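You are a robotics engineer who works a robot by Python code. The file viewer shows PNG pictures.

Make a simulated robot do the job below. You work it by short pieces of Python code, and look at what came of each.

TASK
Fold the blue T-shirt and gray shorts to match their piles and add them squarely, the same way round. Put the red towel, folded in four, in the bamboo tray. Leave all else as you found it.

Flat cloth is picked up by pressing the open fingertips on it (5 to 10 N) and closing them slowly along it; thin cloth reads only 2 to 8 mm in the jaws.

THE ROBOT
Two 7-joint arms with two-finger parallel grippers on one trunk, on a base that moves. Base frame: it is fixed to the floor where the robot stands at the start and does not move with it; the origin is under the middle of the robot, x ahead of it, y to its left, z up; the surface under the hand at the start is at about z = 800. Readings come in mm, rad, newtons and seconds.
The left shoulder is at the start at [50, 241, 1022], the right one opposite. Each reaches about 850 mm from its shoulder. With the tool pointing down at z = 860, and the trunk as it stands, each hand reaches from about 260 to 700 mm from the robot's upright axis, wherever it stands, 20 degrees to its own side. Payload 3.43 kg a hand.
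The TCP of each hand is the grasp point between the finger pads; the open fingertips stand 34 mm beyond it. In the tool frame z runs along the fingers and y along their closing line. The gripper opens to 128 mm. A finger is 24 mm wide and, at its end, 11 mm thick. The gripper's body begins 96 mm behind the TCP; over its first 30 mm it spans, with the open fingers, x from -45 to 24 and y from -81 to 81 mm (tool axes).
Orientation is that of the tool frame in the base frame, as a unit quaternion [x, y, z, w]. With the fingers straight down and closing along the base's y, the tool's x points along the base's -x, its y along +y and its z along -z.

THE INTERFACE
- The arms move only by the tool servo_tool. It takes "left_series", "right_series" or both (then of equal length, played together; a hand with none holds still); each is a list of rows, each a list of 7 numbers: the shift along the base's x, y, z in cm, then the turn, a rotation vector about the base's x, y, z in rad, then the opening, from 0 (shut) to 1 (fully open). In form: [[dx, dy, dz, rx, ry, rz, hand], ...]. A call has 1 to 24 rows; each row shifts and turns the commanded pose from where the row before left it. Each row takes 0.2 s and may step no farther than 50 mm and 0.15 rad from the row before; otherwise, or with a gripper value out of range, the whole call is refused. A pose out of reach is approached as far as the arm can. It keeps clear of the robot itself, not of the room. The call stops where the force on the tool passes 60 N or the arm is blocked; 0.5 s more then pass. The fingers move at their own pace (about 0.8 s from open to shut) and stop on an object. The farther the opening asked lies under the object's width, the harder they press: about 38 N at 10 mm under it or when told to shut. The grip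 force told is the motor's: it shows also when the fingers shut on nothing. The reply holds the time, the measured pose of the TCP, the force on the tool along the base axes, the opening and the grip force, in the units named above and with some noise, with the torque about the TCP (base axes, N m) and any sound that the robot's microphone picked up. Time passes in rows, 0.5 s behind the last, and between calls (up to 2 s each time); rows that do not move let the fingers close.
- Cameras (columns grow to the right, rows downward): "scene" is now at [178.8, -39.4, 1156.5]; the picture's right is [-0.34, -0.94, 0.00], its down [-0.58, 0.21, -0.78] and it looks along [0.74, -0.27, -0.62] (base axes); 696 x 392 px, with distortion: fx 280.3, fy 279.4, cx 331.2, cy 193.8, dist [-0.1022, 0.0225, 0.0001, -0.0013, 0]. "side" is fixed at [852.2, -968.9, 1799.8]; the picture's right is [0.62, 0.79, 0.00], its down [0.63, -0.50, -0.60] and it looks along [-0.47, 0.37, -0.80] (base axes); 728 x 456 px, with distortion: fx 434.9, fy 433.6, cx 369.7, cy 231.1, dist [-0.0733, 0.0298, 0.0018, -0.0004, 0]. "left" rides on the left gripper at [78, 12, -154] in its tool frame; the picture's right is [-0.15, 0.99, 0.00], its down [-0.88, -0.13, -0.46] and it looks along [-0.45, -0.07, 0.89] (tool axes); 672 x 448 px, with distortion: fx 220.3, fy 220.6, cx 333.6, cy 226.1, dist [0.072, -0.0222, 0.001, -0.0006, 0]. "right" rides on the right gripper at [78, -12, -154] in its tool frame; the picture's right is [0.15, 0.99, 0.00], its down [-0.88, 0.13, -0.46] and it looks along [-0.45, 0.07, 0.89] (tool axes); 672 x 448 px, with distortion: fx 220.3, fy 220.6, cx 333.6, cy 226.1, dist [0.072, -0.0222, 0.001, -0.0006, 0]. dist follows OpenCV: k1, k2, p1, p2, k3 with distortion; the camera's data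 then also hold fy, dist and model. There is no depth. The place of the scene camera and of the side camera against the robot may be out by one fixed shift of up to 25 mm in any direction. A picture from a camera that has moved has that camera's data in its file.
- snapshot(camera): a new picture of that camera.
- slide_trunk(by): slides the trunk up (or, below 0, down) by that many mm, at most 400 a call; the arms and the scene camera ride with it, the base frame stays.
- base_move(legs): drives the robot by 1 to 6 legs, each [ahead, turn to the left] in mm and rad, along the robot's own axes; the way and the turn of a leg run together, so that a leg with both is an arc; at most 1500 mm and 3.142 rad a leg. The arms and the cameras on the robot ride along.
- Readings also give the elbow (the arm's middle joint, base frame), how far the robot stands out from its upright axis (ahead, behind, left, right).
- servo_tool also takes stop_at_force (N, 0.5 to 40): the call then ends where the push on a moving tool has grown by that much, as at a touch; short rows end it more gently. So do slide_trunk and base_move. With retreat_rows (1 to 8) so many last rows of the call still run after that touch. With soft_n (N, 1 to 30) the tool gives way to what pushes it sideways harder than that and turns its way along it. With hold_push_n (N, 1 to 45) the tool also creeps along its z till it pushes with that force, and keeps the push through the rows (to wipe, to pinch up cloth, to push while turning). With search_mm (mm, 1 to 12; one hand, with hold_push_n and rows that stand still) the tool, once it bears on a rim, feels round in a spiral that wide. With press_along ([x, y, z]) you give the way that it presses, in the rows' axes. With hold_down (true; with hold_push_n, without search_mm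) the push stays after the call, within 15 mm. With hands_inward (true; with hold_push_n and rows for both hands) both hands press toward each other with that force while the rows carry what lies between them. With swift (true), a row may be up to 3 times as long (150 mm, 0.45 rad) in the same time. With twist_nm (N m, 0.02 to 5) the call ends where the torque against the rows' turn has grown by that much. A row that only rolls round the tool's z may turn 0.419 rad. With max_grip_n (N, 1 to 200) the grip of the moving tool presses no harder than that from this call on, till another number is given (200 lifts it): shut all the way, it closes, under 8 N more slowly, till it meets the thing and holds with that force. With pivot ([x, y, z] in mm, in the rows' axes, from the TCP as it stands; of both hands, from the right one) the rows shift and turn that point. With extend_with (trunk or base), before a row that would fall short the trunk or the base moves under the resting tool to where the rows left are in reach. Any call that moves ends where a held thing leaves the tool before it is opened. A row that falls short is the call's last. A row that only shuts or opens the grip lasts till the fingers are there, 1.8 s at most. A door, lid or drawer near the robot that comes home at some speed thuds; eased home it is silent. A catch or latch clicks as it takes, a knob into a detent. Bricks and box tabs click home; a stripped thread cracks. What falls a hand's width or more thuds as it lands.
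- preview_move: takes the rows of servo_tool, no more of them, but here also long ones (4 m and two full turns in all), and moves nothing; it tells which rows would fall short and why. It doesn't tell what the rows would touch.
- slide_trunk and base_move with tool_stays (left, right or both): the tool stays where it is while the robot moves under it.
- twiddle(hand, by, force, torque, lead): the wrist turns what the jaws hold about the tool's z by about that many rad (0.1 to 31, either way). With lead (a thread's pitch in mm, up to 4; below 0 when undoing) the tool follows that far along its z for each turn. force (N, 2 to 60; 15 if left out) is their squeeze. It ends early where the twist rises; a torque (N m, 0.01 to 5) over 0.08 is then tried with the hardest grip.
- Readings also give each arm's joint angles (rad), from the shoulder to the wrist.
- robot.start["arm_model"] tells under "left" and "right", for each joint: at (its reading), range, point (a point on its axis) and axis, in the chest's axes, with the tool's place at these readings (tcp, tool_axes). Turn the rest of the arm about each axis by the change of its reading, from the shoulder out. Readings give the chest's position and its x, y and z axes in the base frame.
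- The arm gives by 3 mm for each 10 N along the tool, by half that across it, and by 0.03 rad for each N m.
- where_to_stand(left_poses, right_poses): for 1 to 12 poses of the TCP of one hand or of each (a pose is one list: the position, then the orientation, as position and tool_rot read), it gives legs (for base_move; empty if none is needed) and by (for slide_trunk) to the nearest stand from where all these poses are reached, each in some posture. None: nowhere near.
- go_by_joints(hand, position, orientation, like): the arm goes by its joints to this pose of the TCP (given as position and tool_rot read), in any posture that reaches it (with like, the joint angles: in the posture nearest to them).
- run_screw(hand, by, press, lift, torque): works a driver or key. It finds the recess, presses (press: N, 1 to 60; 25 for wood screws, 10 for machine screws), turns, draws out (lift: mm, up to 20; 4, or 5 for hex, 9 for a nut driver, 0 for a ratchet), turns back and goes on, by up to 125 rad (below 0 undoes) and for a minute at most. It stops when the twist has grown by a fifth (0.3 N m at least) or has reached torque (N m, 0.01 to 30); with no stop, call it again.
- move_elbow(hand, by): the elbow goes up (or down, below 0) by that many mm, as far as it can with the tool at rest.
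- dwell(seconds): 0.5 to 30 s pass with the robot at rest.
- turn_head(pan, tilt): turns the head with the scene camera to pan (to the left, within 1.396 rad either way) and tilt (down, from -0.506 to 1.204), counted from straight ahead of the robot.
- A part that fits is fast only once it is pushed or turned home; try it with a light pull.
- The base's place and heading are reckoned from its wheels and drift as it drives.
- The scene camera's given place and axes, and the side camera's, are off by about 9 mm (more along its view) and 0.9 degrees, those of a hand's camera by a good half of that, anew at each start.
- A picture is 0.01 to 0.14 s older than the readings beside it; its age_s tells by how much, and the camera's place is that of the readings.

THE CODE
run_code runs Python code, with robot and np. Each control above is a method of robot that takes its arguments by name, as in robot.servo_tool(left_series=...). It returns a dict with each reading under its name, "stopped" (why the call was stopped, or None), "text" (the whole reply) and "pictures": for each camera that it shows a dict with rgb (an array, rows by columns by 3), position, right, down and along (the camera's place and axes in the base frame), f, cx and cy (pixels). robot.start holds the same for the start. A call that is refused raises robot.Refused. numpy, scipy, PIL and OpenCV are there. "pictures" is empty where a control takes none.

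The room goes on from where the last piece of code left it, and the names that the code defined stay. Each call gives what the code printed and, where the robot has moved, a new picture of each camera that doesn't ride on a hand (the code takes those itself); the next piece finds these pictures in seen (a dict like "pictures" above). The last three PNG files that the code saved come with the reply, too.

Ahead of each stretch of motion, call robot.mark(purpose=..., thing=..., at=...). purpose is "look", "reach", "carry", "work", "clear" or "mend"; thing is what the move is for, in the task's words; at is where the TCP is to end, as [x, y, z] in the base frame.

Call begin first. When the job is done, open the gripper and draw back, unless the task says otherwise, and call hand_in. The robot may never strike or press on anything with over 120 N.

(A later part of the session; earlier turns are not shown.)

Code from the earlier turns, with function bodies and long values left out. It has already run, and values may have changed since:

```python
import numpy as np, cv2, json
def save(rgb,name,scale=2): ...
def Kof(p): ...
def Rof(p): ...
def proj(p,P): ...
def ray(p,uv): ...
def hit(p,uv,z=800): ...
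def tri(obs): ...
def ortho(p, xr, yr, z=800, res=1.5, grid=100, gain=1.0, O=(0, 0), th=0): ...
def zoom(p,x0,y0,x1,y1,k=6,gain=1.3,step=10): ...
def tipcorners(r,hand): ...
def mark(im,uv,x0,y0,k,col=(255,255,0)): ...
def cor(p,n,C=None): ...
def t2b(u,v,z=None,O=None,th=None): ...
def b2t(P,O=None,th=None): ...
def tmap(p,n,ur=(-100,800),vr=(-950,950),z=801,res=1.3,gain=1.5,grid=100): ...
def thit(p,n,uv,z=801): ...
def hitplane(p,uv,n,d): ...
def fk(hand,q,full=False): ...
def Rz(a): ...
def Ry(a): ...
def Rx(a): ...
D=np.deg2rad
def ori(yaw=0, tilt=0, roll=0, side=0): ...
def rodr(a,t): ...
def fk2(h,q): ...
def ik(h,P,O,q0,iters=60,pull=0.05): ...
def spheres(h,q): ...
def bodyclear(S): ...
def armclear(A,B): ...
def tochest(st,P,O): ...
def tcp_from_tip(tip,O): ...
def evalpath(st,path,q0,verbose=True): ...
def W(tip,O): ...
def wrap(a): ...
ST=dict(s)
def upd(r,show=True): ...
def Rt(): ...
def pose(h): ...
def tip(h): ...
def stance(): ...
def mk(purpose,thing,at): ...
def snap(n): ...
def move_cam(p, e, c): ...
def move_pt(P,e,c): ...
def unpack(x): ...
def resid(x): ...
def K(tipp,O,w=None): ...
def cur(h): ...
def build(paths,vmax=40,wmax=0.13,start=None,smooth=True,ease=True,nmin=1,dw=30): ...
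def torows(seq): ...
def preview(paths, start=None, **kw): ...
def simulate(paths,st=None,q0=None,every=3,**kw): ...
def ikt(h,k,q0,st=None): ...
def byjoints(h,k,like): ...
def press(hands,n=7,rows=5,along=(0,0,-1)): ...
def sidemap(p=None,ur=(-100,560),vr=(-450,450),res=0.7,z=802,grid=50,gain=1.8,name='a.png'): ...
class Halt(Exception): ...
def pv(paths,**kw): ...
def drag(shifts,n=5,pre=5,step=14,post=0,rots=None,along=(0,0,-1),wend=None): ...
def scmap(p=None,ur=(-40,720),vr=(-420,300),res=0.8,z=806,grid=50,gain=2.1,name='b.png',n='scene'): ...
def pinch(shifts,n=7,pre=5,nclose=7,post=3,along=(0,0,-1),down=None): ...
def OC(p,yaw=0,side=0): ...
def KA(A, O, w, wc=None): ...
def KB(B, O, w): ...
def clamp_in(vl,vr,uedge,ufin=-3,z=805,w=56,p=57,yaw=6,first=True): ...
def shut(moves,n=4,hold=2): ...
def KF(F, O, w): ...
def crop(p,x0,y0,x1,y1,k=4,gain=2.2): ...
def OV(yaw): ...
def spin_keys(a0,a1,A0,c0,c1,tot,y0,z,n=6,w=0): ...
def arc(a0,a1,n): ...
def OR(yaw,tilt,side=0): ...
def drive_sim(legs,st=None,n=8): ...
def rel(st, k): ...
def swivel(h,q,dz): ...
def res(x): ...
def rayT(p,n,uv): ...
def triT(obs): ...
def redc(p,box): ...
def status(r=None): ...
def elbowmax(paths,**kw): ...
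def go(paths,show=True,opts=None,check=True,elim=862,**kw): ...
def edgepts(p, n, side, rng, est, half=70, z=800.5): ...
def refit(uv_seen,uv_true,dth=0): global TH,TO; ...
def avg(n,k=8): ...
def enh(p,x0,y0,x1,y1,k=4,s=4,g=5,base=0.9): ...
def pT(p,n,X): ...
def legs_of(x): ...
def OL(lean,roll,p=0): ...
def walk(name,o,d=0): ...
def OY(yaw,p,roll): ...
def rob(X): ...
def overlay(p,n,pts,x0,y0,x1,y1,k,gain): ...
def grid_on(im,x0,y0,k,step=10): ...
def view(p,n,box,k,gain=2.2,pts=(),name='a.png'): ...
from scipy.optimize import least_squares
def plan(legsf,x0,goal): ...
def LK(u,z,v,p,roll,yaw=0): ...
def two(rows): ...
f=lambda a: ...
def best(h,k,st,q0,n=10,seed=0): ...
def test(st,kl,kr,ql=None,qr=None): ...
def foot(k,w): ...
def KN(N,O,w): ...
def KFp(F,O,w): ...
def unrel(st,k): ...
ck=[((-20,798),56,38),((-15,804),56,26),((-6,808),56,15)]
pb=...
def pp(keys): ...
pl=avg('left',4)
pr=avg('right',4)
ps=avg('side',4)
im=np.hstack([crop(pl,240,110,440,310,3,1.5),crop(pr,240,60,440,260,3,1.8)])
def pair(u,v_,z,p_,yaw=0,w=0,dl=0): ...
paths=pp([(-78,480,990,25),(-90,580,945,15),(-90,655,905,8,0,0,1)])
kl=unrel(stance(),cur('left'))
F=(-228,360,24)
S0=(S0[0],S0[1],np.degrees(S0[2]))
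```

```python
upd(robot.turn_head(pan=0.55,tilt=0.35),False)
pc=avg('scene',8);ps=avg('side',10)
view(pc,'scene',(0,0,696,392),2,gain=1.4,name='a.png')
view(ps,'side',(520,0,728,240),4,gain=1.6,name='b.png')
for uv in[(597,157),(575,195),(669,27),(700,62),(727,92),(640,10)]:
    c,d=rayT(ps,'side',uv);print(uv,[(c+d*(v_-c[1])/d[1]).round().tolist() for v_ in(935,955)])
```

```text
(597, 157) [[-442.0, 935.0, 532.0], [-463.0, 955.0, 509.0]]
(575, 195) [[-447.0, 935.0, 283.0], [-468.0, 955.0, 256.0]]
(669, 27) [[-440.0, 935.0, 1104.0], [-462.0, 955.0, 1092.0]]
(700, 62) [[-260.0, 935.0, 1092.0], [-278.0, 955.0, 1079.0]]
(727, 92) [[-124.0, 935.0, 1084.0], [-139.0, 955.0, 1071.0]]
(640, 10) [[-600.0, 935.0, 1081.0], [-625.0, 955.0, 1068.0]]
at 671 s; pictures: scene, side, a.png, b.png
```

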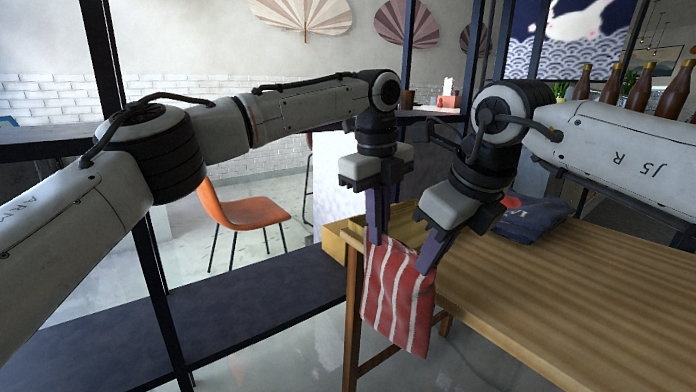

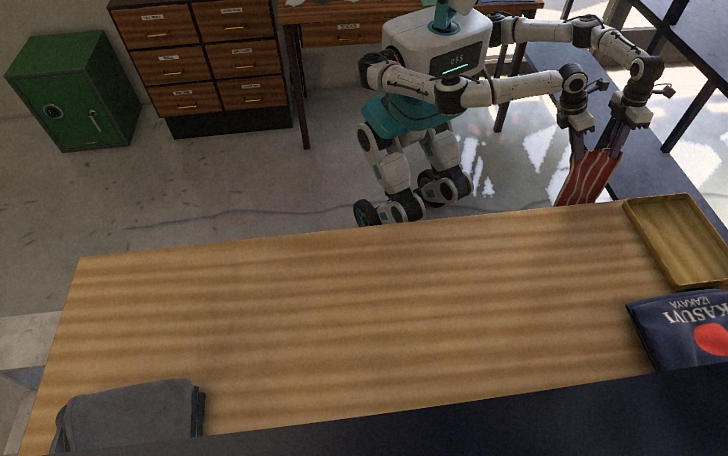

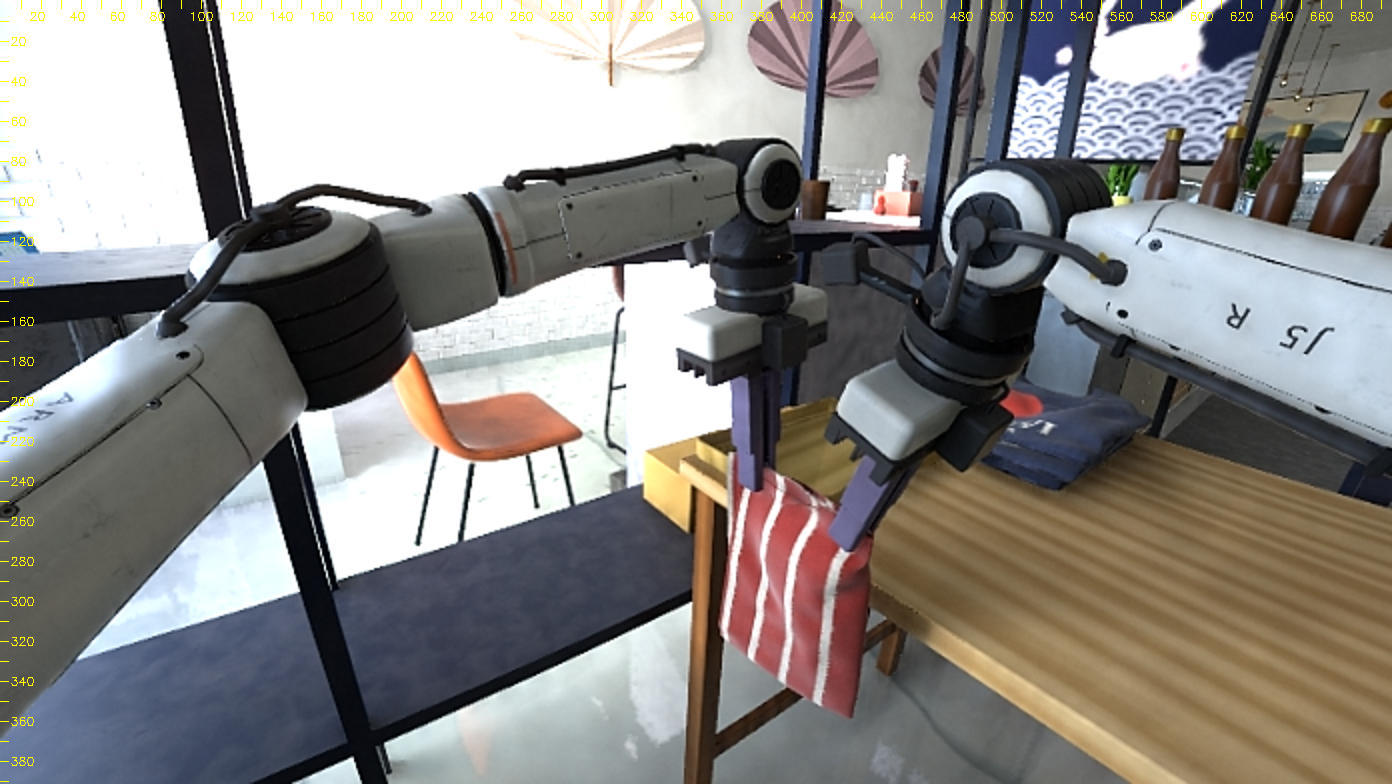

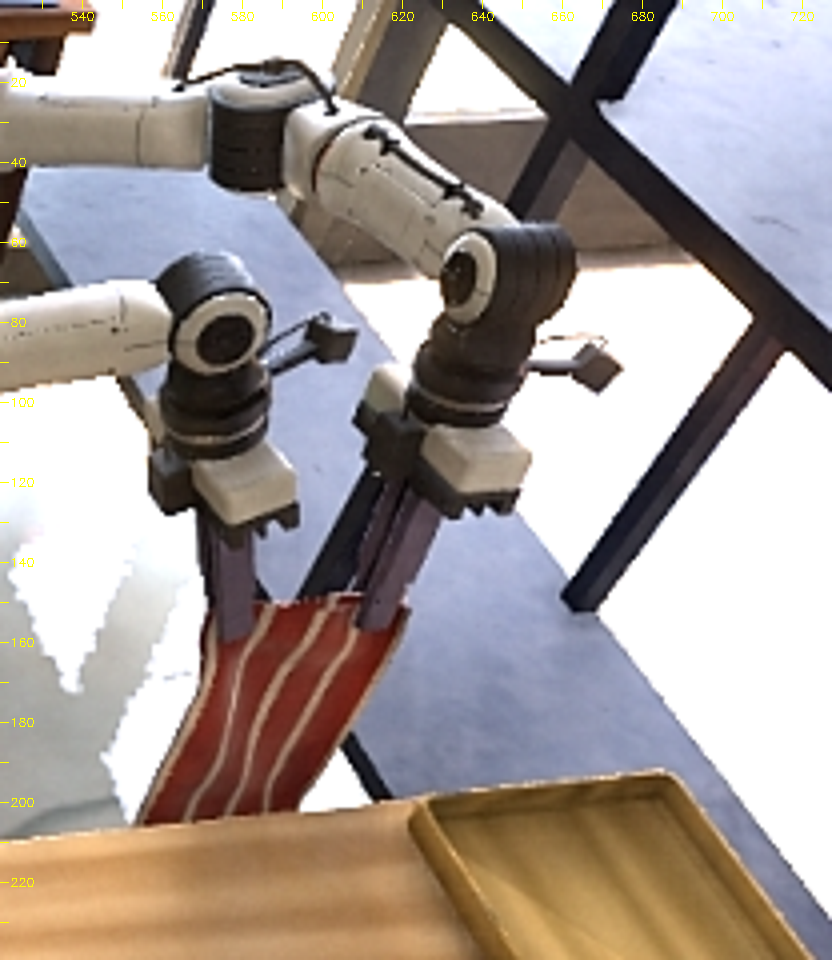

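```python
paths=pp([(-90,657,886,8,0,0,12)])
simulate(paths,every=5)
mk('carry','red towel',(-70,770,920))
go(paths,vmax=20,wmax=0.08,show=False)
upd(robot.base_move(legs=[[145,D(11.5)]]))
pc=avg('scene',8);ps=avg('side',10);pl=avg('left',8);pr=avg('right',8)
save(np.hstack([np.clip(pl['rgb']*1.5,0,255),np.clip(pr['rgb']*1.8,0,255)]),'a.png',1)
im=np.hstack([tmap(pl,'left',(-100,360),(620,960),z=827,res=0.55,gain=1.5,grid=50),tmap(pr,'right',(-100,360),(620,960),z=827,res=0.55,gain=1.8,grid=50)]);save(im,'b.png',1)
```

```text
0 l e=0/0.00 q=[ 1.9  0.4 -1.7  0.9  1.8 -1.6 -1.5] el=[-421.  643. 1110.] body=145 | r e=0/0.00 q=[ 1.8 -0.1 -1.5  0.9 -1.5  1.4 -0.1] el=[-174.  161. 1094.] body=74 arms=25
3 l e=0/0.00 q=[ 1.9  0.4 -1.7  1.1  1.6 -1.6 -1.4] el=[-422.  644. 1109.] body=146 | r e=0/0.00 q=[ 1.7  0.1 -1.5  1.2 -1.6  1.2 -0. ] el=[-139.  110. 1070.] body=103 arms=23
l tip [-69.2 814.  886. ] z [ 0.09  0.22 -0.97] F [-0.7 -3.1  1.7] w 4.5 g 37.8 q [ 1.92  0.45 -1.78  1.1   1.65 -1.58 -1.36] el [-392.  736. 1113.]
r tip [-49.3 709.  888.8] z [ 0.01  0.54 -0.84] F [-1.6  1.1 -2. ] w 4.5 g 37.9 q [ 1.71  0.07 -1.46  1.21 -1.61  1.18 -0.02] el [  -9.  270. 1065.]
stance [-442.   259.9   36.1 1018.8] t 674.4 stopped None []
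at 675 s; pictures: scene, side, a.png, b.png
```

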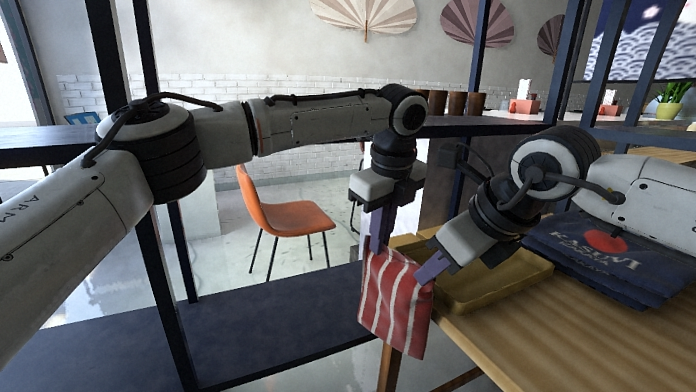

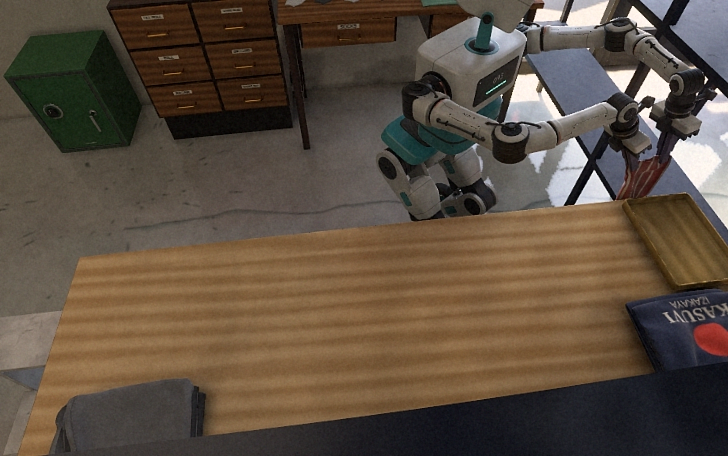

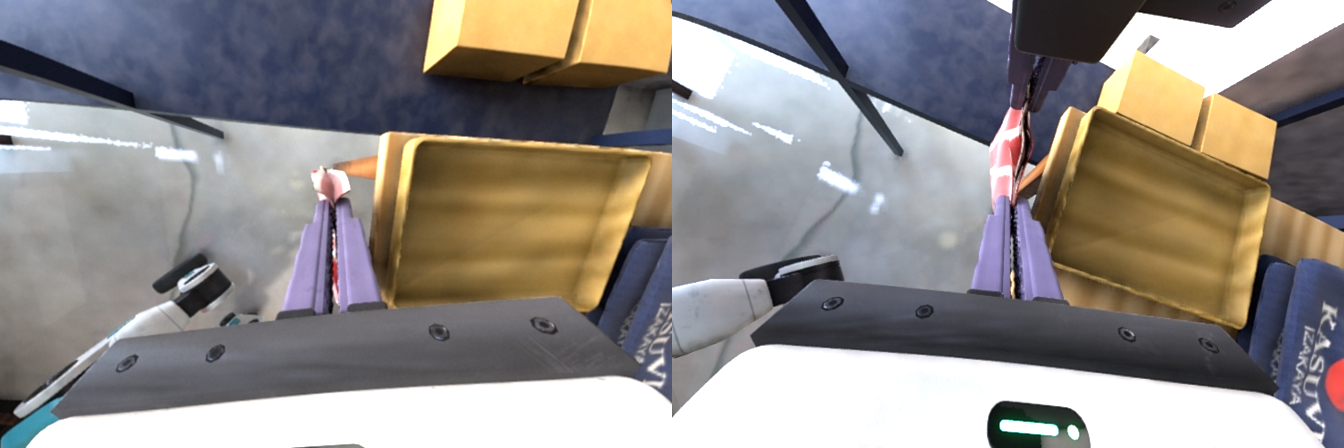

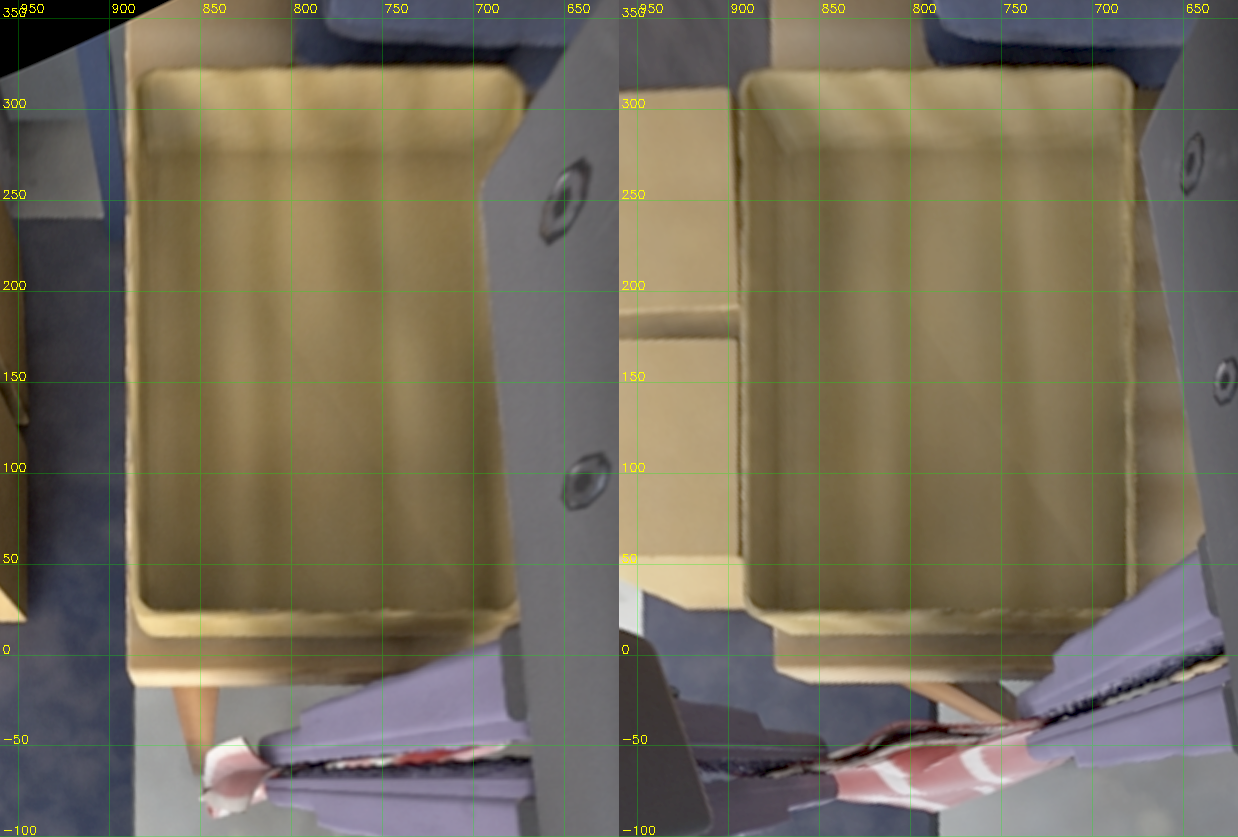

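```python
st=stance();kl=unrel(st,cur('left'));kr=unrel(st,cur('right'))
el=unrel(st,K(np.ravel(b2t(np.array(ST['left_elbow'],float))),np.eye(3)))
def endst(x):
    e=drive_sim([[x[0],D(x[1])]])[-1];return (e[0],e[1],np.degrees(e[2]))
x=least_squares(lambda x:rel(endst(x),kl)[0][:2]-[222,830],[220,-12]).x;print(x.round(1))
for t in drive_sim([[x[0],D(x[1])]],n=5):
    s=(t[0],t[1],np.degrees(t[2]));print(np.round(s),rel(s,kl)[0].round(),rel(s,kr)[0].round(),'elbow',rel(s,el)[0].round())
```

```text
[212.5 -12.1]
[-442.  260.   36.] [-69. 814. 886.] [-49. 709. 889.] elbow [-392.  736. 1113.]
[-407.  284.   34.] [-11. 822. 886.] [  4. 716. 889.] elbow [-337.  758. 1113.]
[-371.  307.   31.] [ 47. 828. 886.] [ 58. 721. 889.] elbow [-281.  777. 1113.]
[-334.  328.   29.] [105. 831. 886.] [112. 724. 889.] elbow [-225.  794. 1113.]
[-297.  348.   26.] [164. 832. 886.] [166. 725. 889.] elbow [-167.  809. 1113.]
[-258.  366.   24.] [222. 830. 886.] [219. 723. 889.] elbow [-110.  821. 1113.]
at 675 s; pictures: none, as the robot has not moved
```

```python
mk('carry','red towel',(265,778,850))
upd(robot.base_move(legs=[[float(x[0]),float(D(x[1]))]]))
upd(robot.turn_head(pan=0.4,tilt=0.7),False)
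pc=avg('scene',8);ps=avg('side',10);pl=avg('left',8);pr=avg('right',8)
save(np.hstack([np.clip(pl['rgb']*1.5,0,255),np.clip(pr['rgb']*1.8,0,255)]),'a.png',1)
im=np.hstack([tmap(pl,'left',(-40,360),(620,960),z=827,res=0.55,gain=1.5,grid=50),tmap(pr,'right',(-40,360),(620,960),z=827,res=0.55,gain=1.8,grid=50)]);save(im,'b.png',1)
view(pc,'scene',(130,80,480,330),3,gain=1.8,name='c.png')
```

```text
l tip [221.1 832.1 886.3] z [ 0.13  0.2  -0.97] F [ 0.3 -3.3  0.6] w 4.5 g 38.2 q [ 1.92  0.45 -1.78  1.1   1.65 -1.58 -1.36] el [-111.  822. 1113.]
r tip [219.2 725.8 888.7] z [ 0.12  0.53 -0.84] F [-0.1  1.  -0.3] w 4.5 g 38.4 q [ 1.71  0.07 -1.46  1.21 -1.61  1.18 -0.02] el [ 168.  288. 1065.]
stance [-258.1  363.3   24.  1018.8] t 677.2 stopped None []
at 678 s; pictures: scene, side, a.png, b.png, c.png
```

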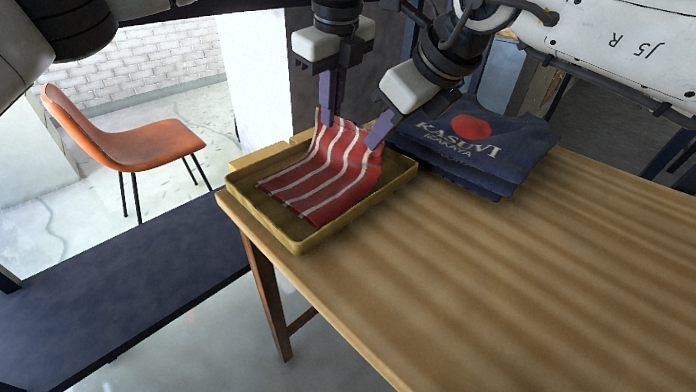

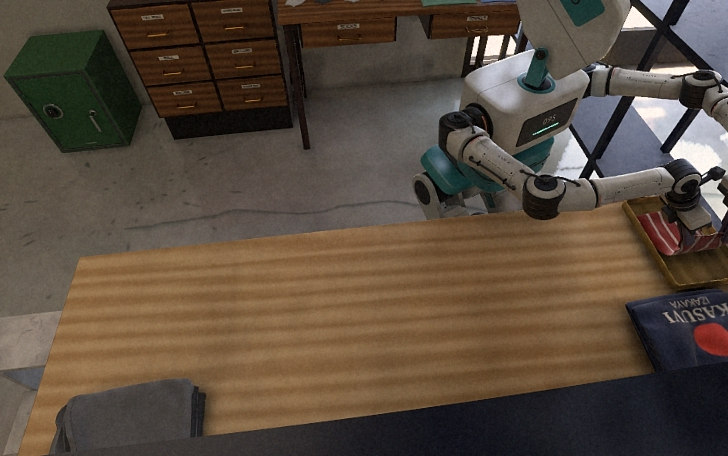

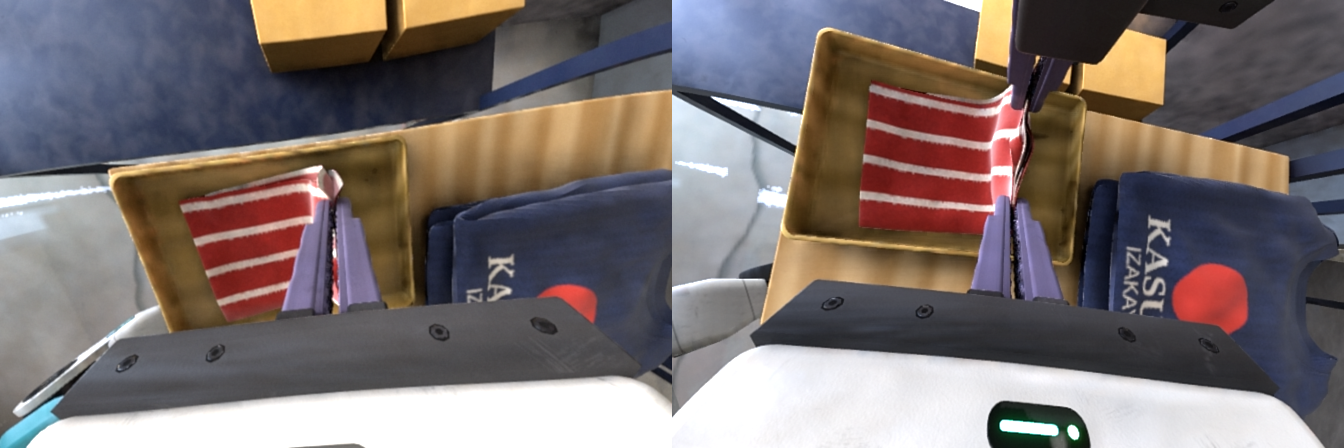

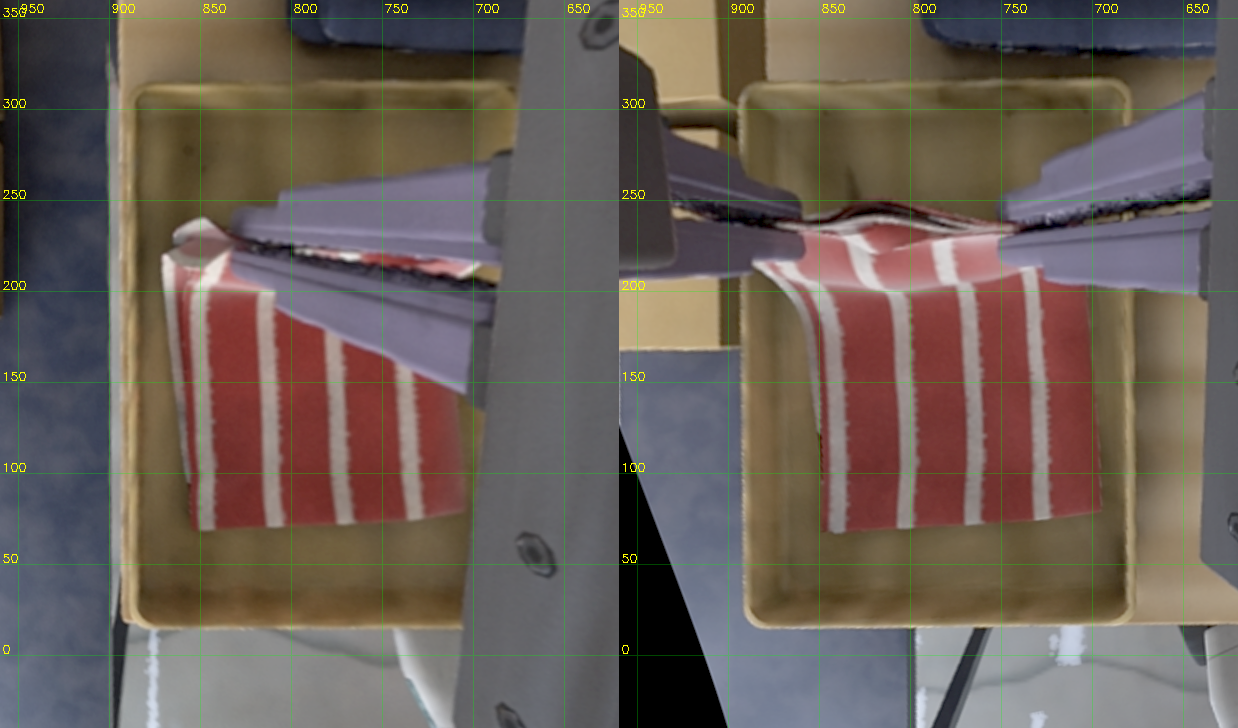

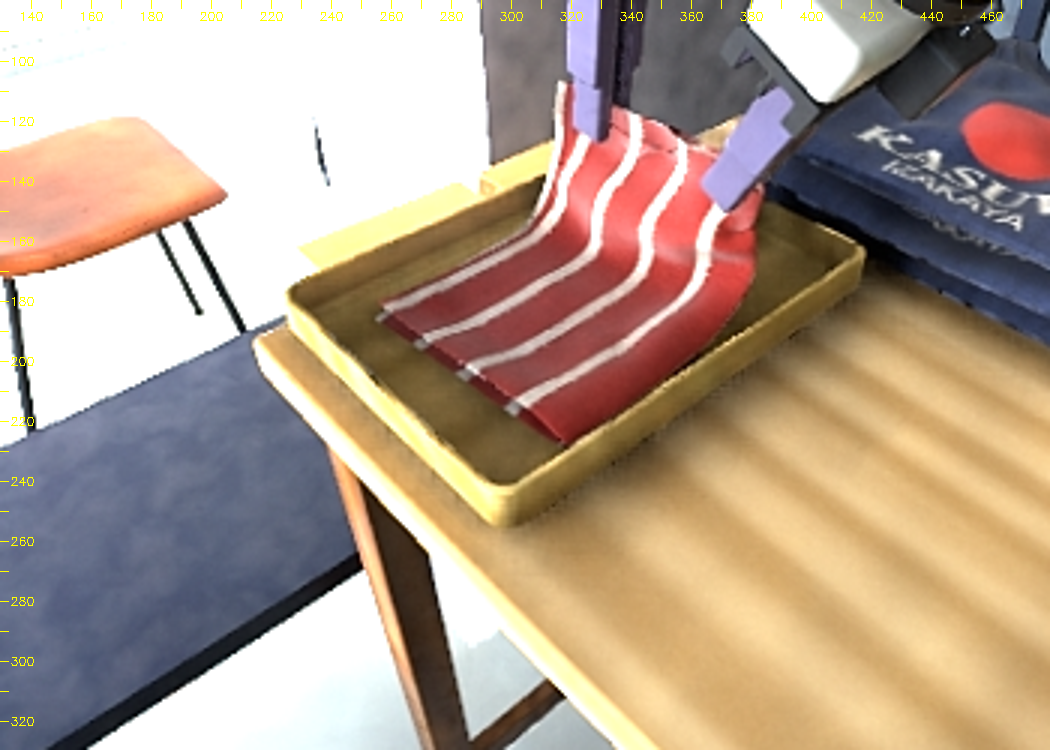

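```python
paths=pp([(238,832,858,7,0,0,12),(255,832,832,6,0,0,12),(264,832,818,5,0,0,12)])
simulate(paths,every=3,vmax=16);pv(paths,vmax=16)
go(paths,vmax=16)
pc=avg('scene',8);pl=avg('left',8);pr=avg('right',8)
im=np.hstack([tmap(pl,'left',(-10,340),(650,920),z=814,res=0.42,gain=1.5,grid=50),tmap(pr,'right',(-10,340),(650,920),z=814,res=0.42,gain=1.8,grid=50)]);save(im,'b.png',1)
view(pc,'scene',(210,100,440,270),5,gain=1.8,name='c.png')
```

```text
0 l e=0/0.00 q=[ 1.9  0.5 -1.8  1.1  1.6 -1.6 -1.4] el=[-109.  822. 1112.] body=146 | r e=0/0.00 q=[ 1.7  0.1 -1.5  1.2 -1.6  1.2 -0. ] el=[ 167.  288. 1065.] body=101 arms=23
3 l e=0/0.00 q=[ 1.8  0.4 -1.7  1.   1.6 -1.6 -1.4] el=[ -91.  811. 1093.] body=140 | r e=0/0.00 q=[ 1.7  0.1 -1.5  1.2 -1.6  1.1 -0.1] el=[ 170.  286. 1050.] body=103 arms=23
6 l e=0/0.00 q=[ 1.7  0.3 -1.7  0.8  1.5 -1.5 -1.5] el=[ -64.  787. 1070.] body=129 | r e=0/0.00 q=[ 1.6  0.1 -1.5  1.1 -1.6  1.1 -0.2] el=[ 170.  290. 1030.] body=103 arms=23
7 l e=0/0.00 q=[ 1.7  0.3 -1.7  0.8  1.5 -1.5 -1.5] el=[ -59.  781. 1065.] body=126 | r e=0/0.00 q=[ 1.6  0.1 -1.5  1.  -1.6  1.1 -0.2] el=[ 169.  291. 1027.] body=102 arms=23
7 every row is in reach
rows 7
l tip [263.4 830.6 819.7] z [ 0.08  0.2  -0.98] F [-0.9 -4.   6.9] w 4.5 g 37.7 q [ 1.76  0.25 -1.78  0.76  1.6  -1.52 -1.48] el [ -60.  780. 1072.]
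r tip [261.5 725.4 825.2] z [ 0.07  0.54 -0.84] F [-3.4  1.2  6.4] w 4.5 g 38.3 q [ 1.58  0.07 -1.47  1.04 -1.59  1.09 -0.2 ] el [ 171.  290. 1024.]
stance [-257.6  363.5   24.  1019. ] t 680.2 stopped None []
at 680 s; pictures: scene, side, b.png, c.png
```

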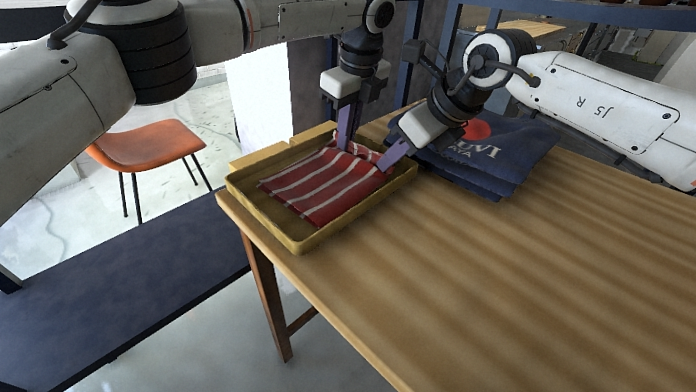

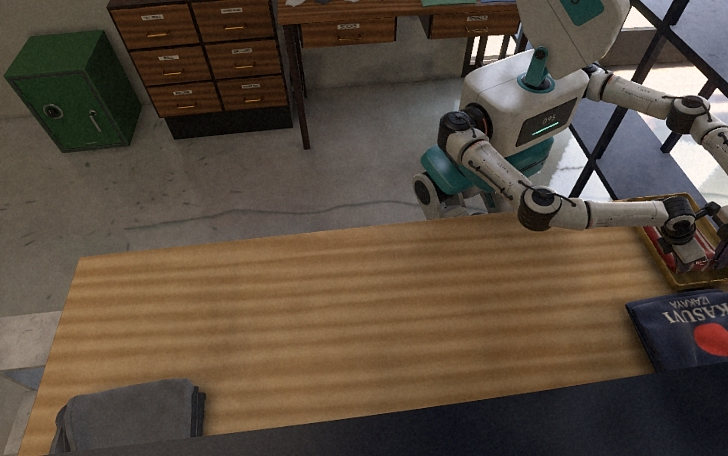

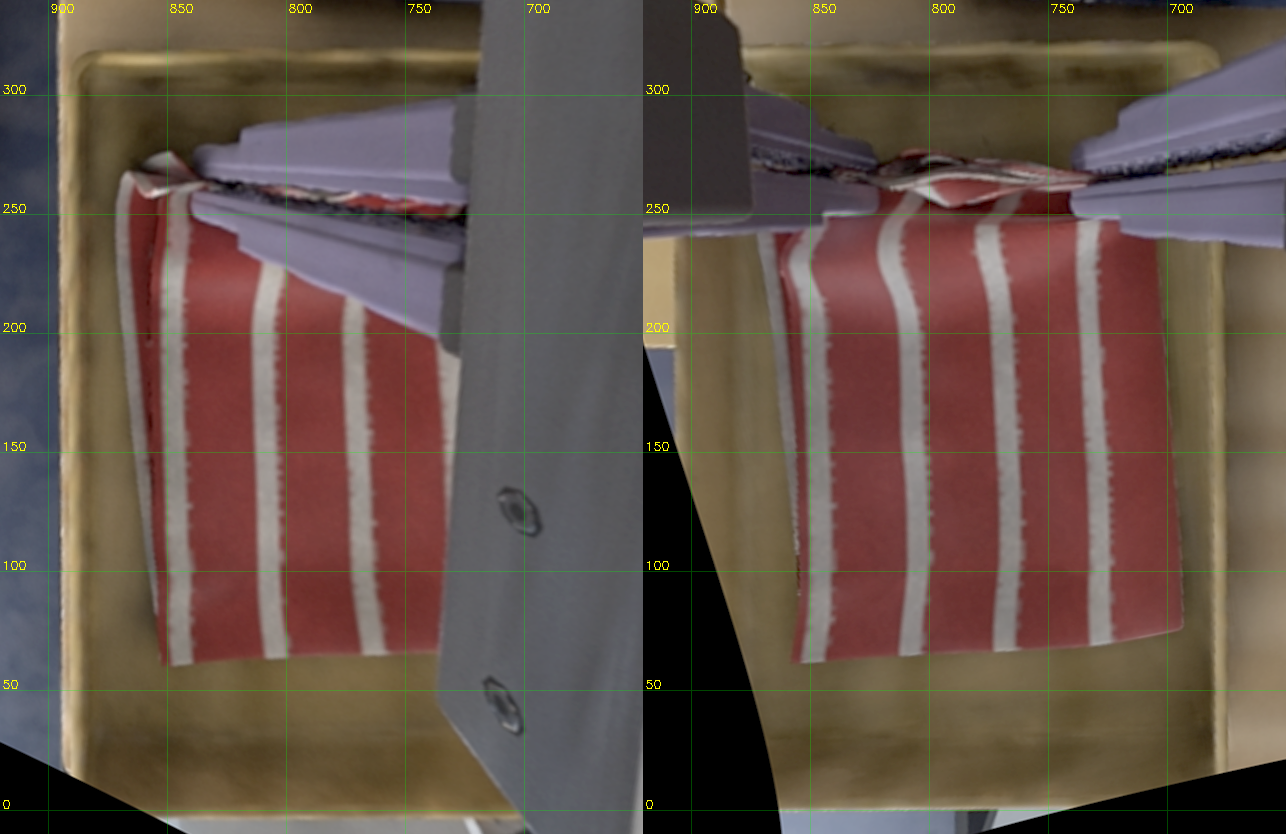

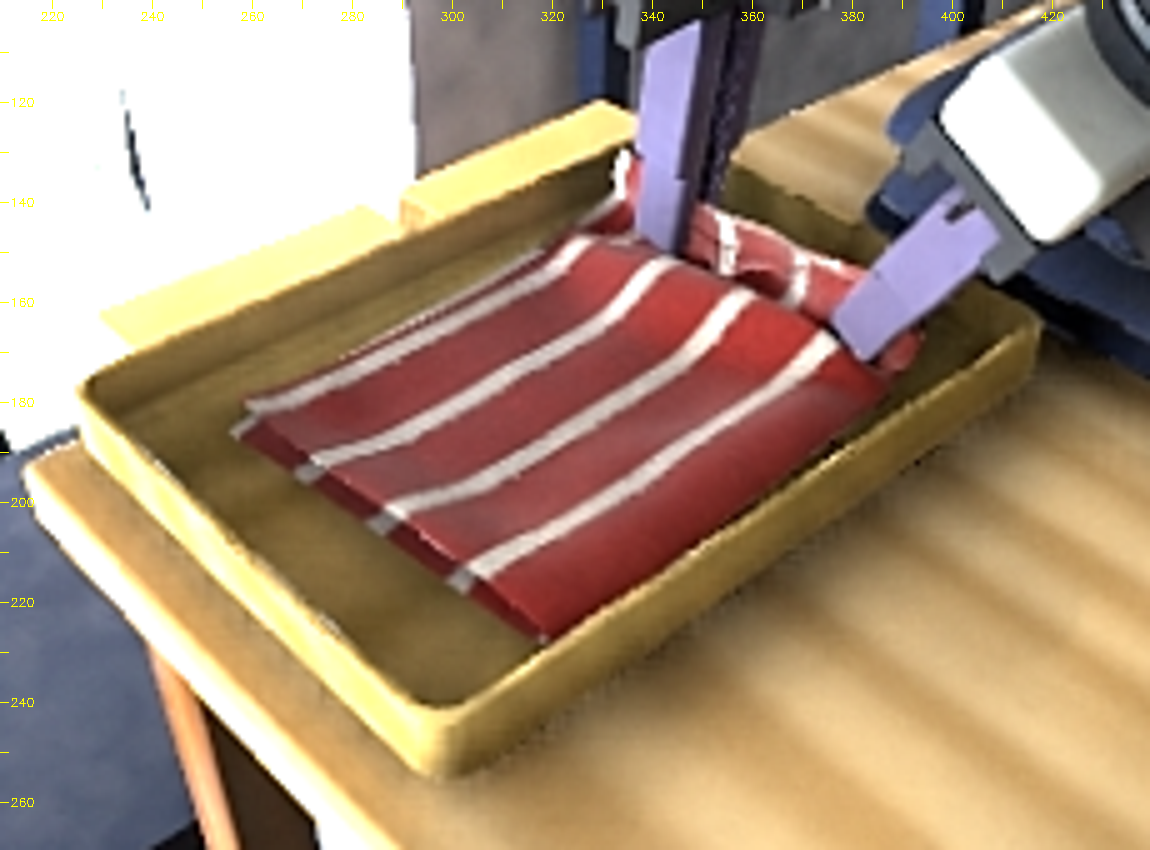

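```python
Ol,Or=pose('left')[1],pose('right')[1]
paths={'left':[KN((260,831,823),Ol,24),KN((266,831,825),Ol,26),KN((266,828,862),Ol,30)],
       'right':[KN((259,726,828),Or,24),KN((265,726,830),Or,26),KN((262,722,866),Or,30)]}
mk('clear','red towel',(275,775,895))
go(paths,vmax=14,dw=14)
pc=avg('scene',10);pl=avg('left',8);pr=avg('right',8)
im=np.hstack([tmap(pl,'left',(-10,340),(650,920),z=816,res=0.42,gain=1.5,grid=50),tmap(pr,'right',(-10,340),(650,920),z=816,res=0.42,gain=1.8,grid=50)]);save(im,'b.png',1)
view(pc,'scene',(210,100,440,270),5,gain=1.8,name='c.png')
```

```text
rows 6
l tip [281.4 829.  861.1] z [ 0.09  0.2  -0.97] F [-0.3 -1.1 -1. ] w 29.7 g 0.0 q [ 1.79  0.11 -1.74  0.5   1.6  -1.59 -1.62] el [ -39.  742. 1083.]
r tip [277.8 721.6 862.4] z [ 0.07  0.53 -0.84] F [-0.4 -0.3 -1.4] w 29.4 g 0.0 q [ 1.64  0.05 -1.42  0.95 -1.54  1.17 -0.28] el [ 168.  295. 1043.]
stance [-257.6  363.5   24.  1018.8] t 682.6 stopped None []
at 683 s; pictures: scene, side, b.png, c.png
```

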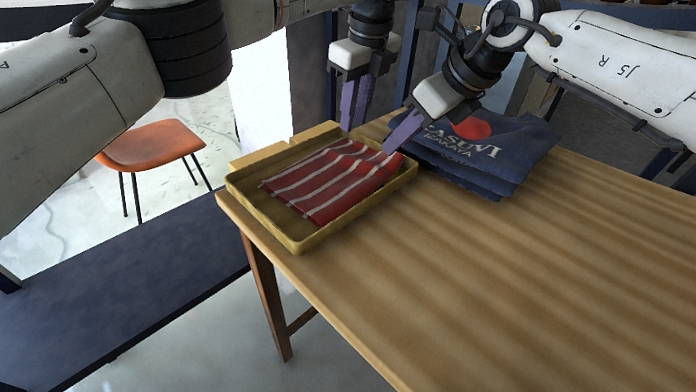

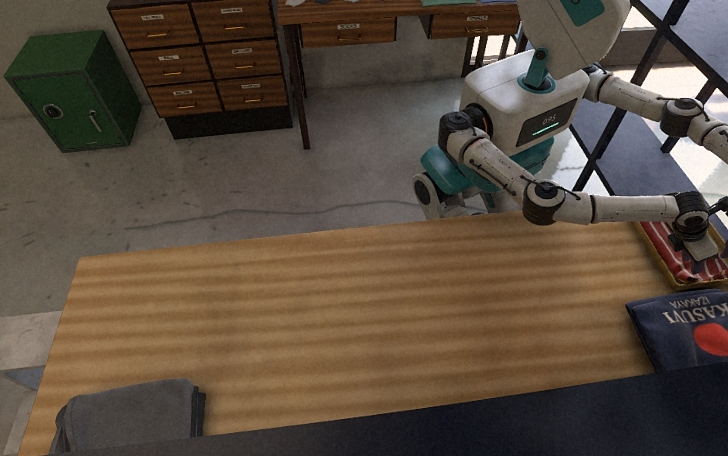

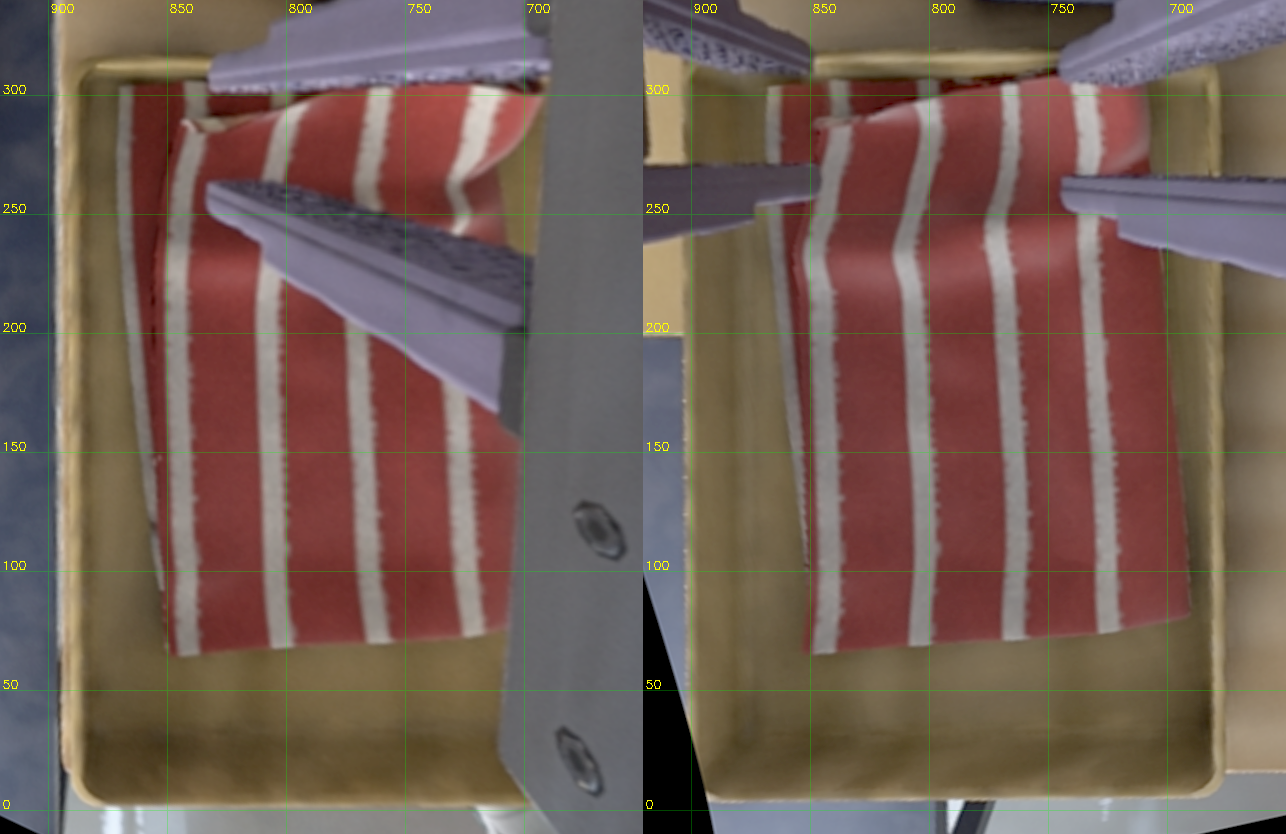

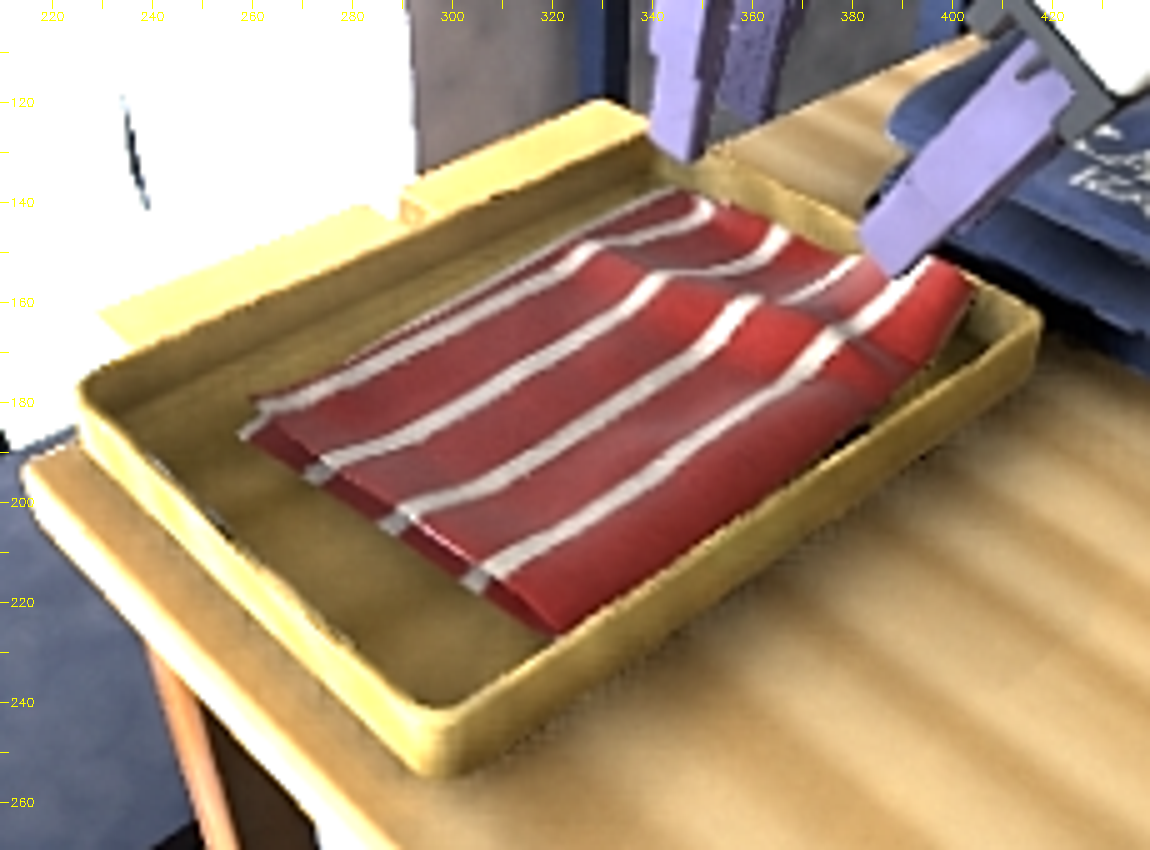

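```python
Od=OL(30,0,0)
paths={'left':[K((276,822,895),OL(15,0,6),34),K((268,812,925),OL(17,0,7),38),K((265,808,935),OL(18,0,8),40)],
       'right':[K((215,738,866),OL(31,0,3),38),K((140,768,846),Od,44),K((128,774,819),Od,44)]}
simulate(paths,every=2,vmax=30)
mk('reach','red towel',(128,757,848))
go(paths,vmax=30,show=False)
mk('work','red towel',(98,763,845))
drag({'right':(-31,6)},n=3.5,pre=6,step=8,post=1)
pc=avg('scene',10);pl=avg('left',8);pr=avg('right',8)
im=np.hstack([tmap(pl,'left',(-10,340),(650,920),z=816,res=0.42,gain=1.5,grid=50),tmap(pr,'right',(-10,340),(650,920),z=816,res=0.42,gain=1.8,grid=50)]);save(im,'b.png',1)
view(pc,'scene',(210,100,440,270),5,gain=1.8,name='c.png')
```

```text
0 l e=0/0.00 q=[ 1.8  0.1 -1.7  0.5  1.6 -1.6 -1.6] el=[ -39.  742. 1082.] body=106 | r e=0/0.00 q=[ 1.6  0.  -1.4  0.9 -1.5  1.2 -0.3] el=[ 167.  295. 1043.] body=100 arms=25
2 l e=0/0.00 q=[ 1.8  0.1 -1.7  0.6  1.5 -1.6 -1.6] el=[ -44.  746. 1094.] body=108 | r e=0/0.00 q=[ 1.7  0.  -1.5  1.  -1.5  1.2 -0.1] el=[ 164.  300. 1050.] body=97 arms=11
4 l e=0/0.00 q=[ 1.9  0.2 -1.7  0.7  1.5 -1.7 -1.5] el=[ -51.  751. 1107.] body=109 | r e=0/0.00 q=[ 1.7 -0.  -1.5  1.1 -1.5  1.2  0. ] el=[ 154.  317. 1054.] body=89 arms=-8
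6 l e=0/0.00 q=[ 1.9  0.2 -1.7  0.8  1.5 -1.7 -1.4] el=[ -59.  758. 1119.] body=112 | r e=0/0.00 q=[ 1.7 -0.1 -1.5  1.1 -1.6  1.1  0.1] el=[ 143.  337. 1044.] body=79 arms=10
7 l e=0/0.00 q=[ 1.9  0.2 -1.7  0.8  1.5 -1.7 -1.4] el=[ -61.  760. 1121.] body=113 | r e=0/0.00 q=[ 1.6 -0.1 -1.5  1.1 -1.6  1.1  0.1] el=[ 142.  339. 1038.] body=78 arms=20
l tip [265.  808.  935.4] z [ 0.13  0.31 -0.94] F [ 0.9 -0.6 -0.9] w 39.5 g 0.1 q [ 1.96  0.18 -1.79  0.78  1.61 -1.66 -1.42] el [ -63.  755. 1132.]
r tip [ 97.9 779.4 814.4] z [ 0.01  0.5  -0.87] F [ 2.1 -1.9  4.6] w 42.3 g 0.0 q [ 1.61 -0.14 -1.53  1.21 -1.67  1.11  0.23] el [ 138.  347. 1033.]
stance [-257.6  363.5   24.  1019. ] t 687.1 stopped None []
at 687 s; pictures: scene, side, b.png, c.png
```

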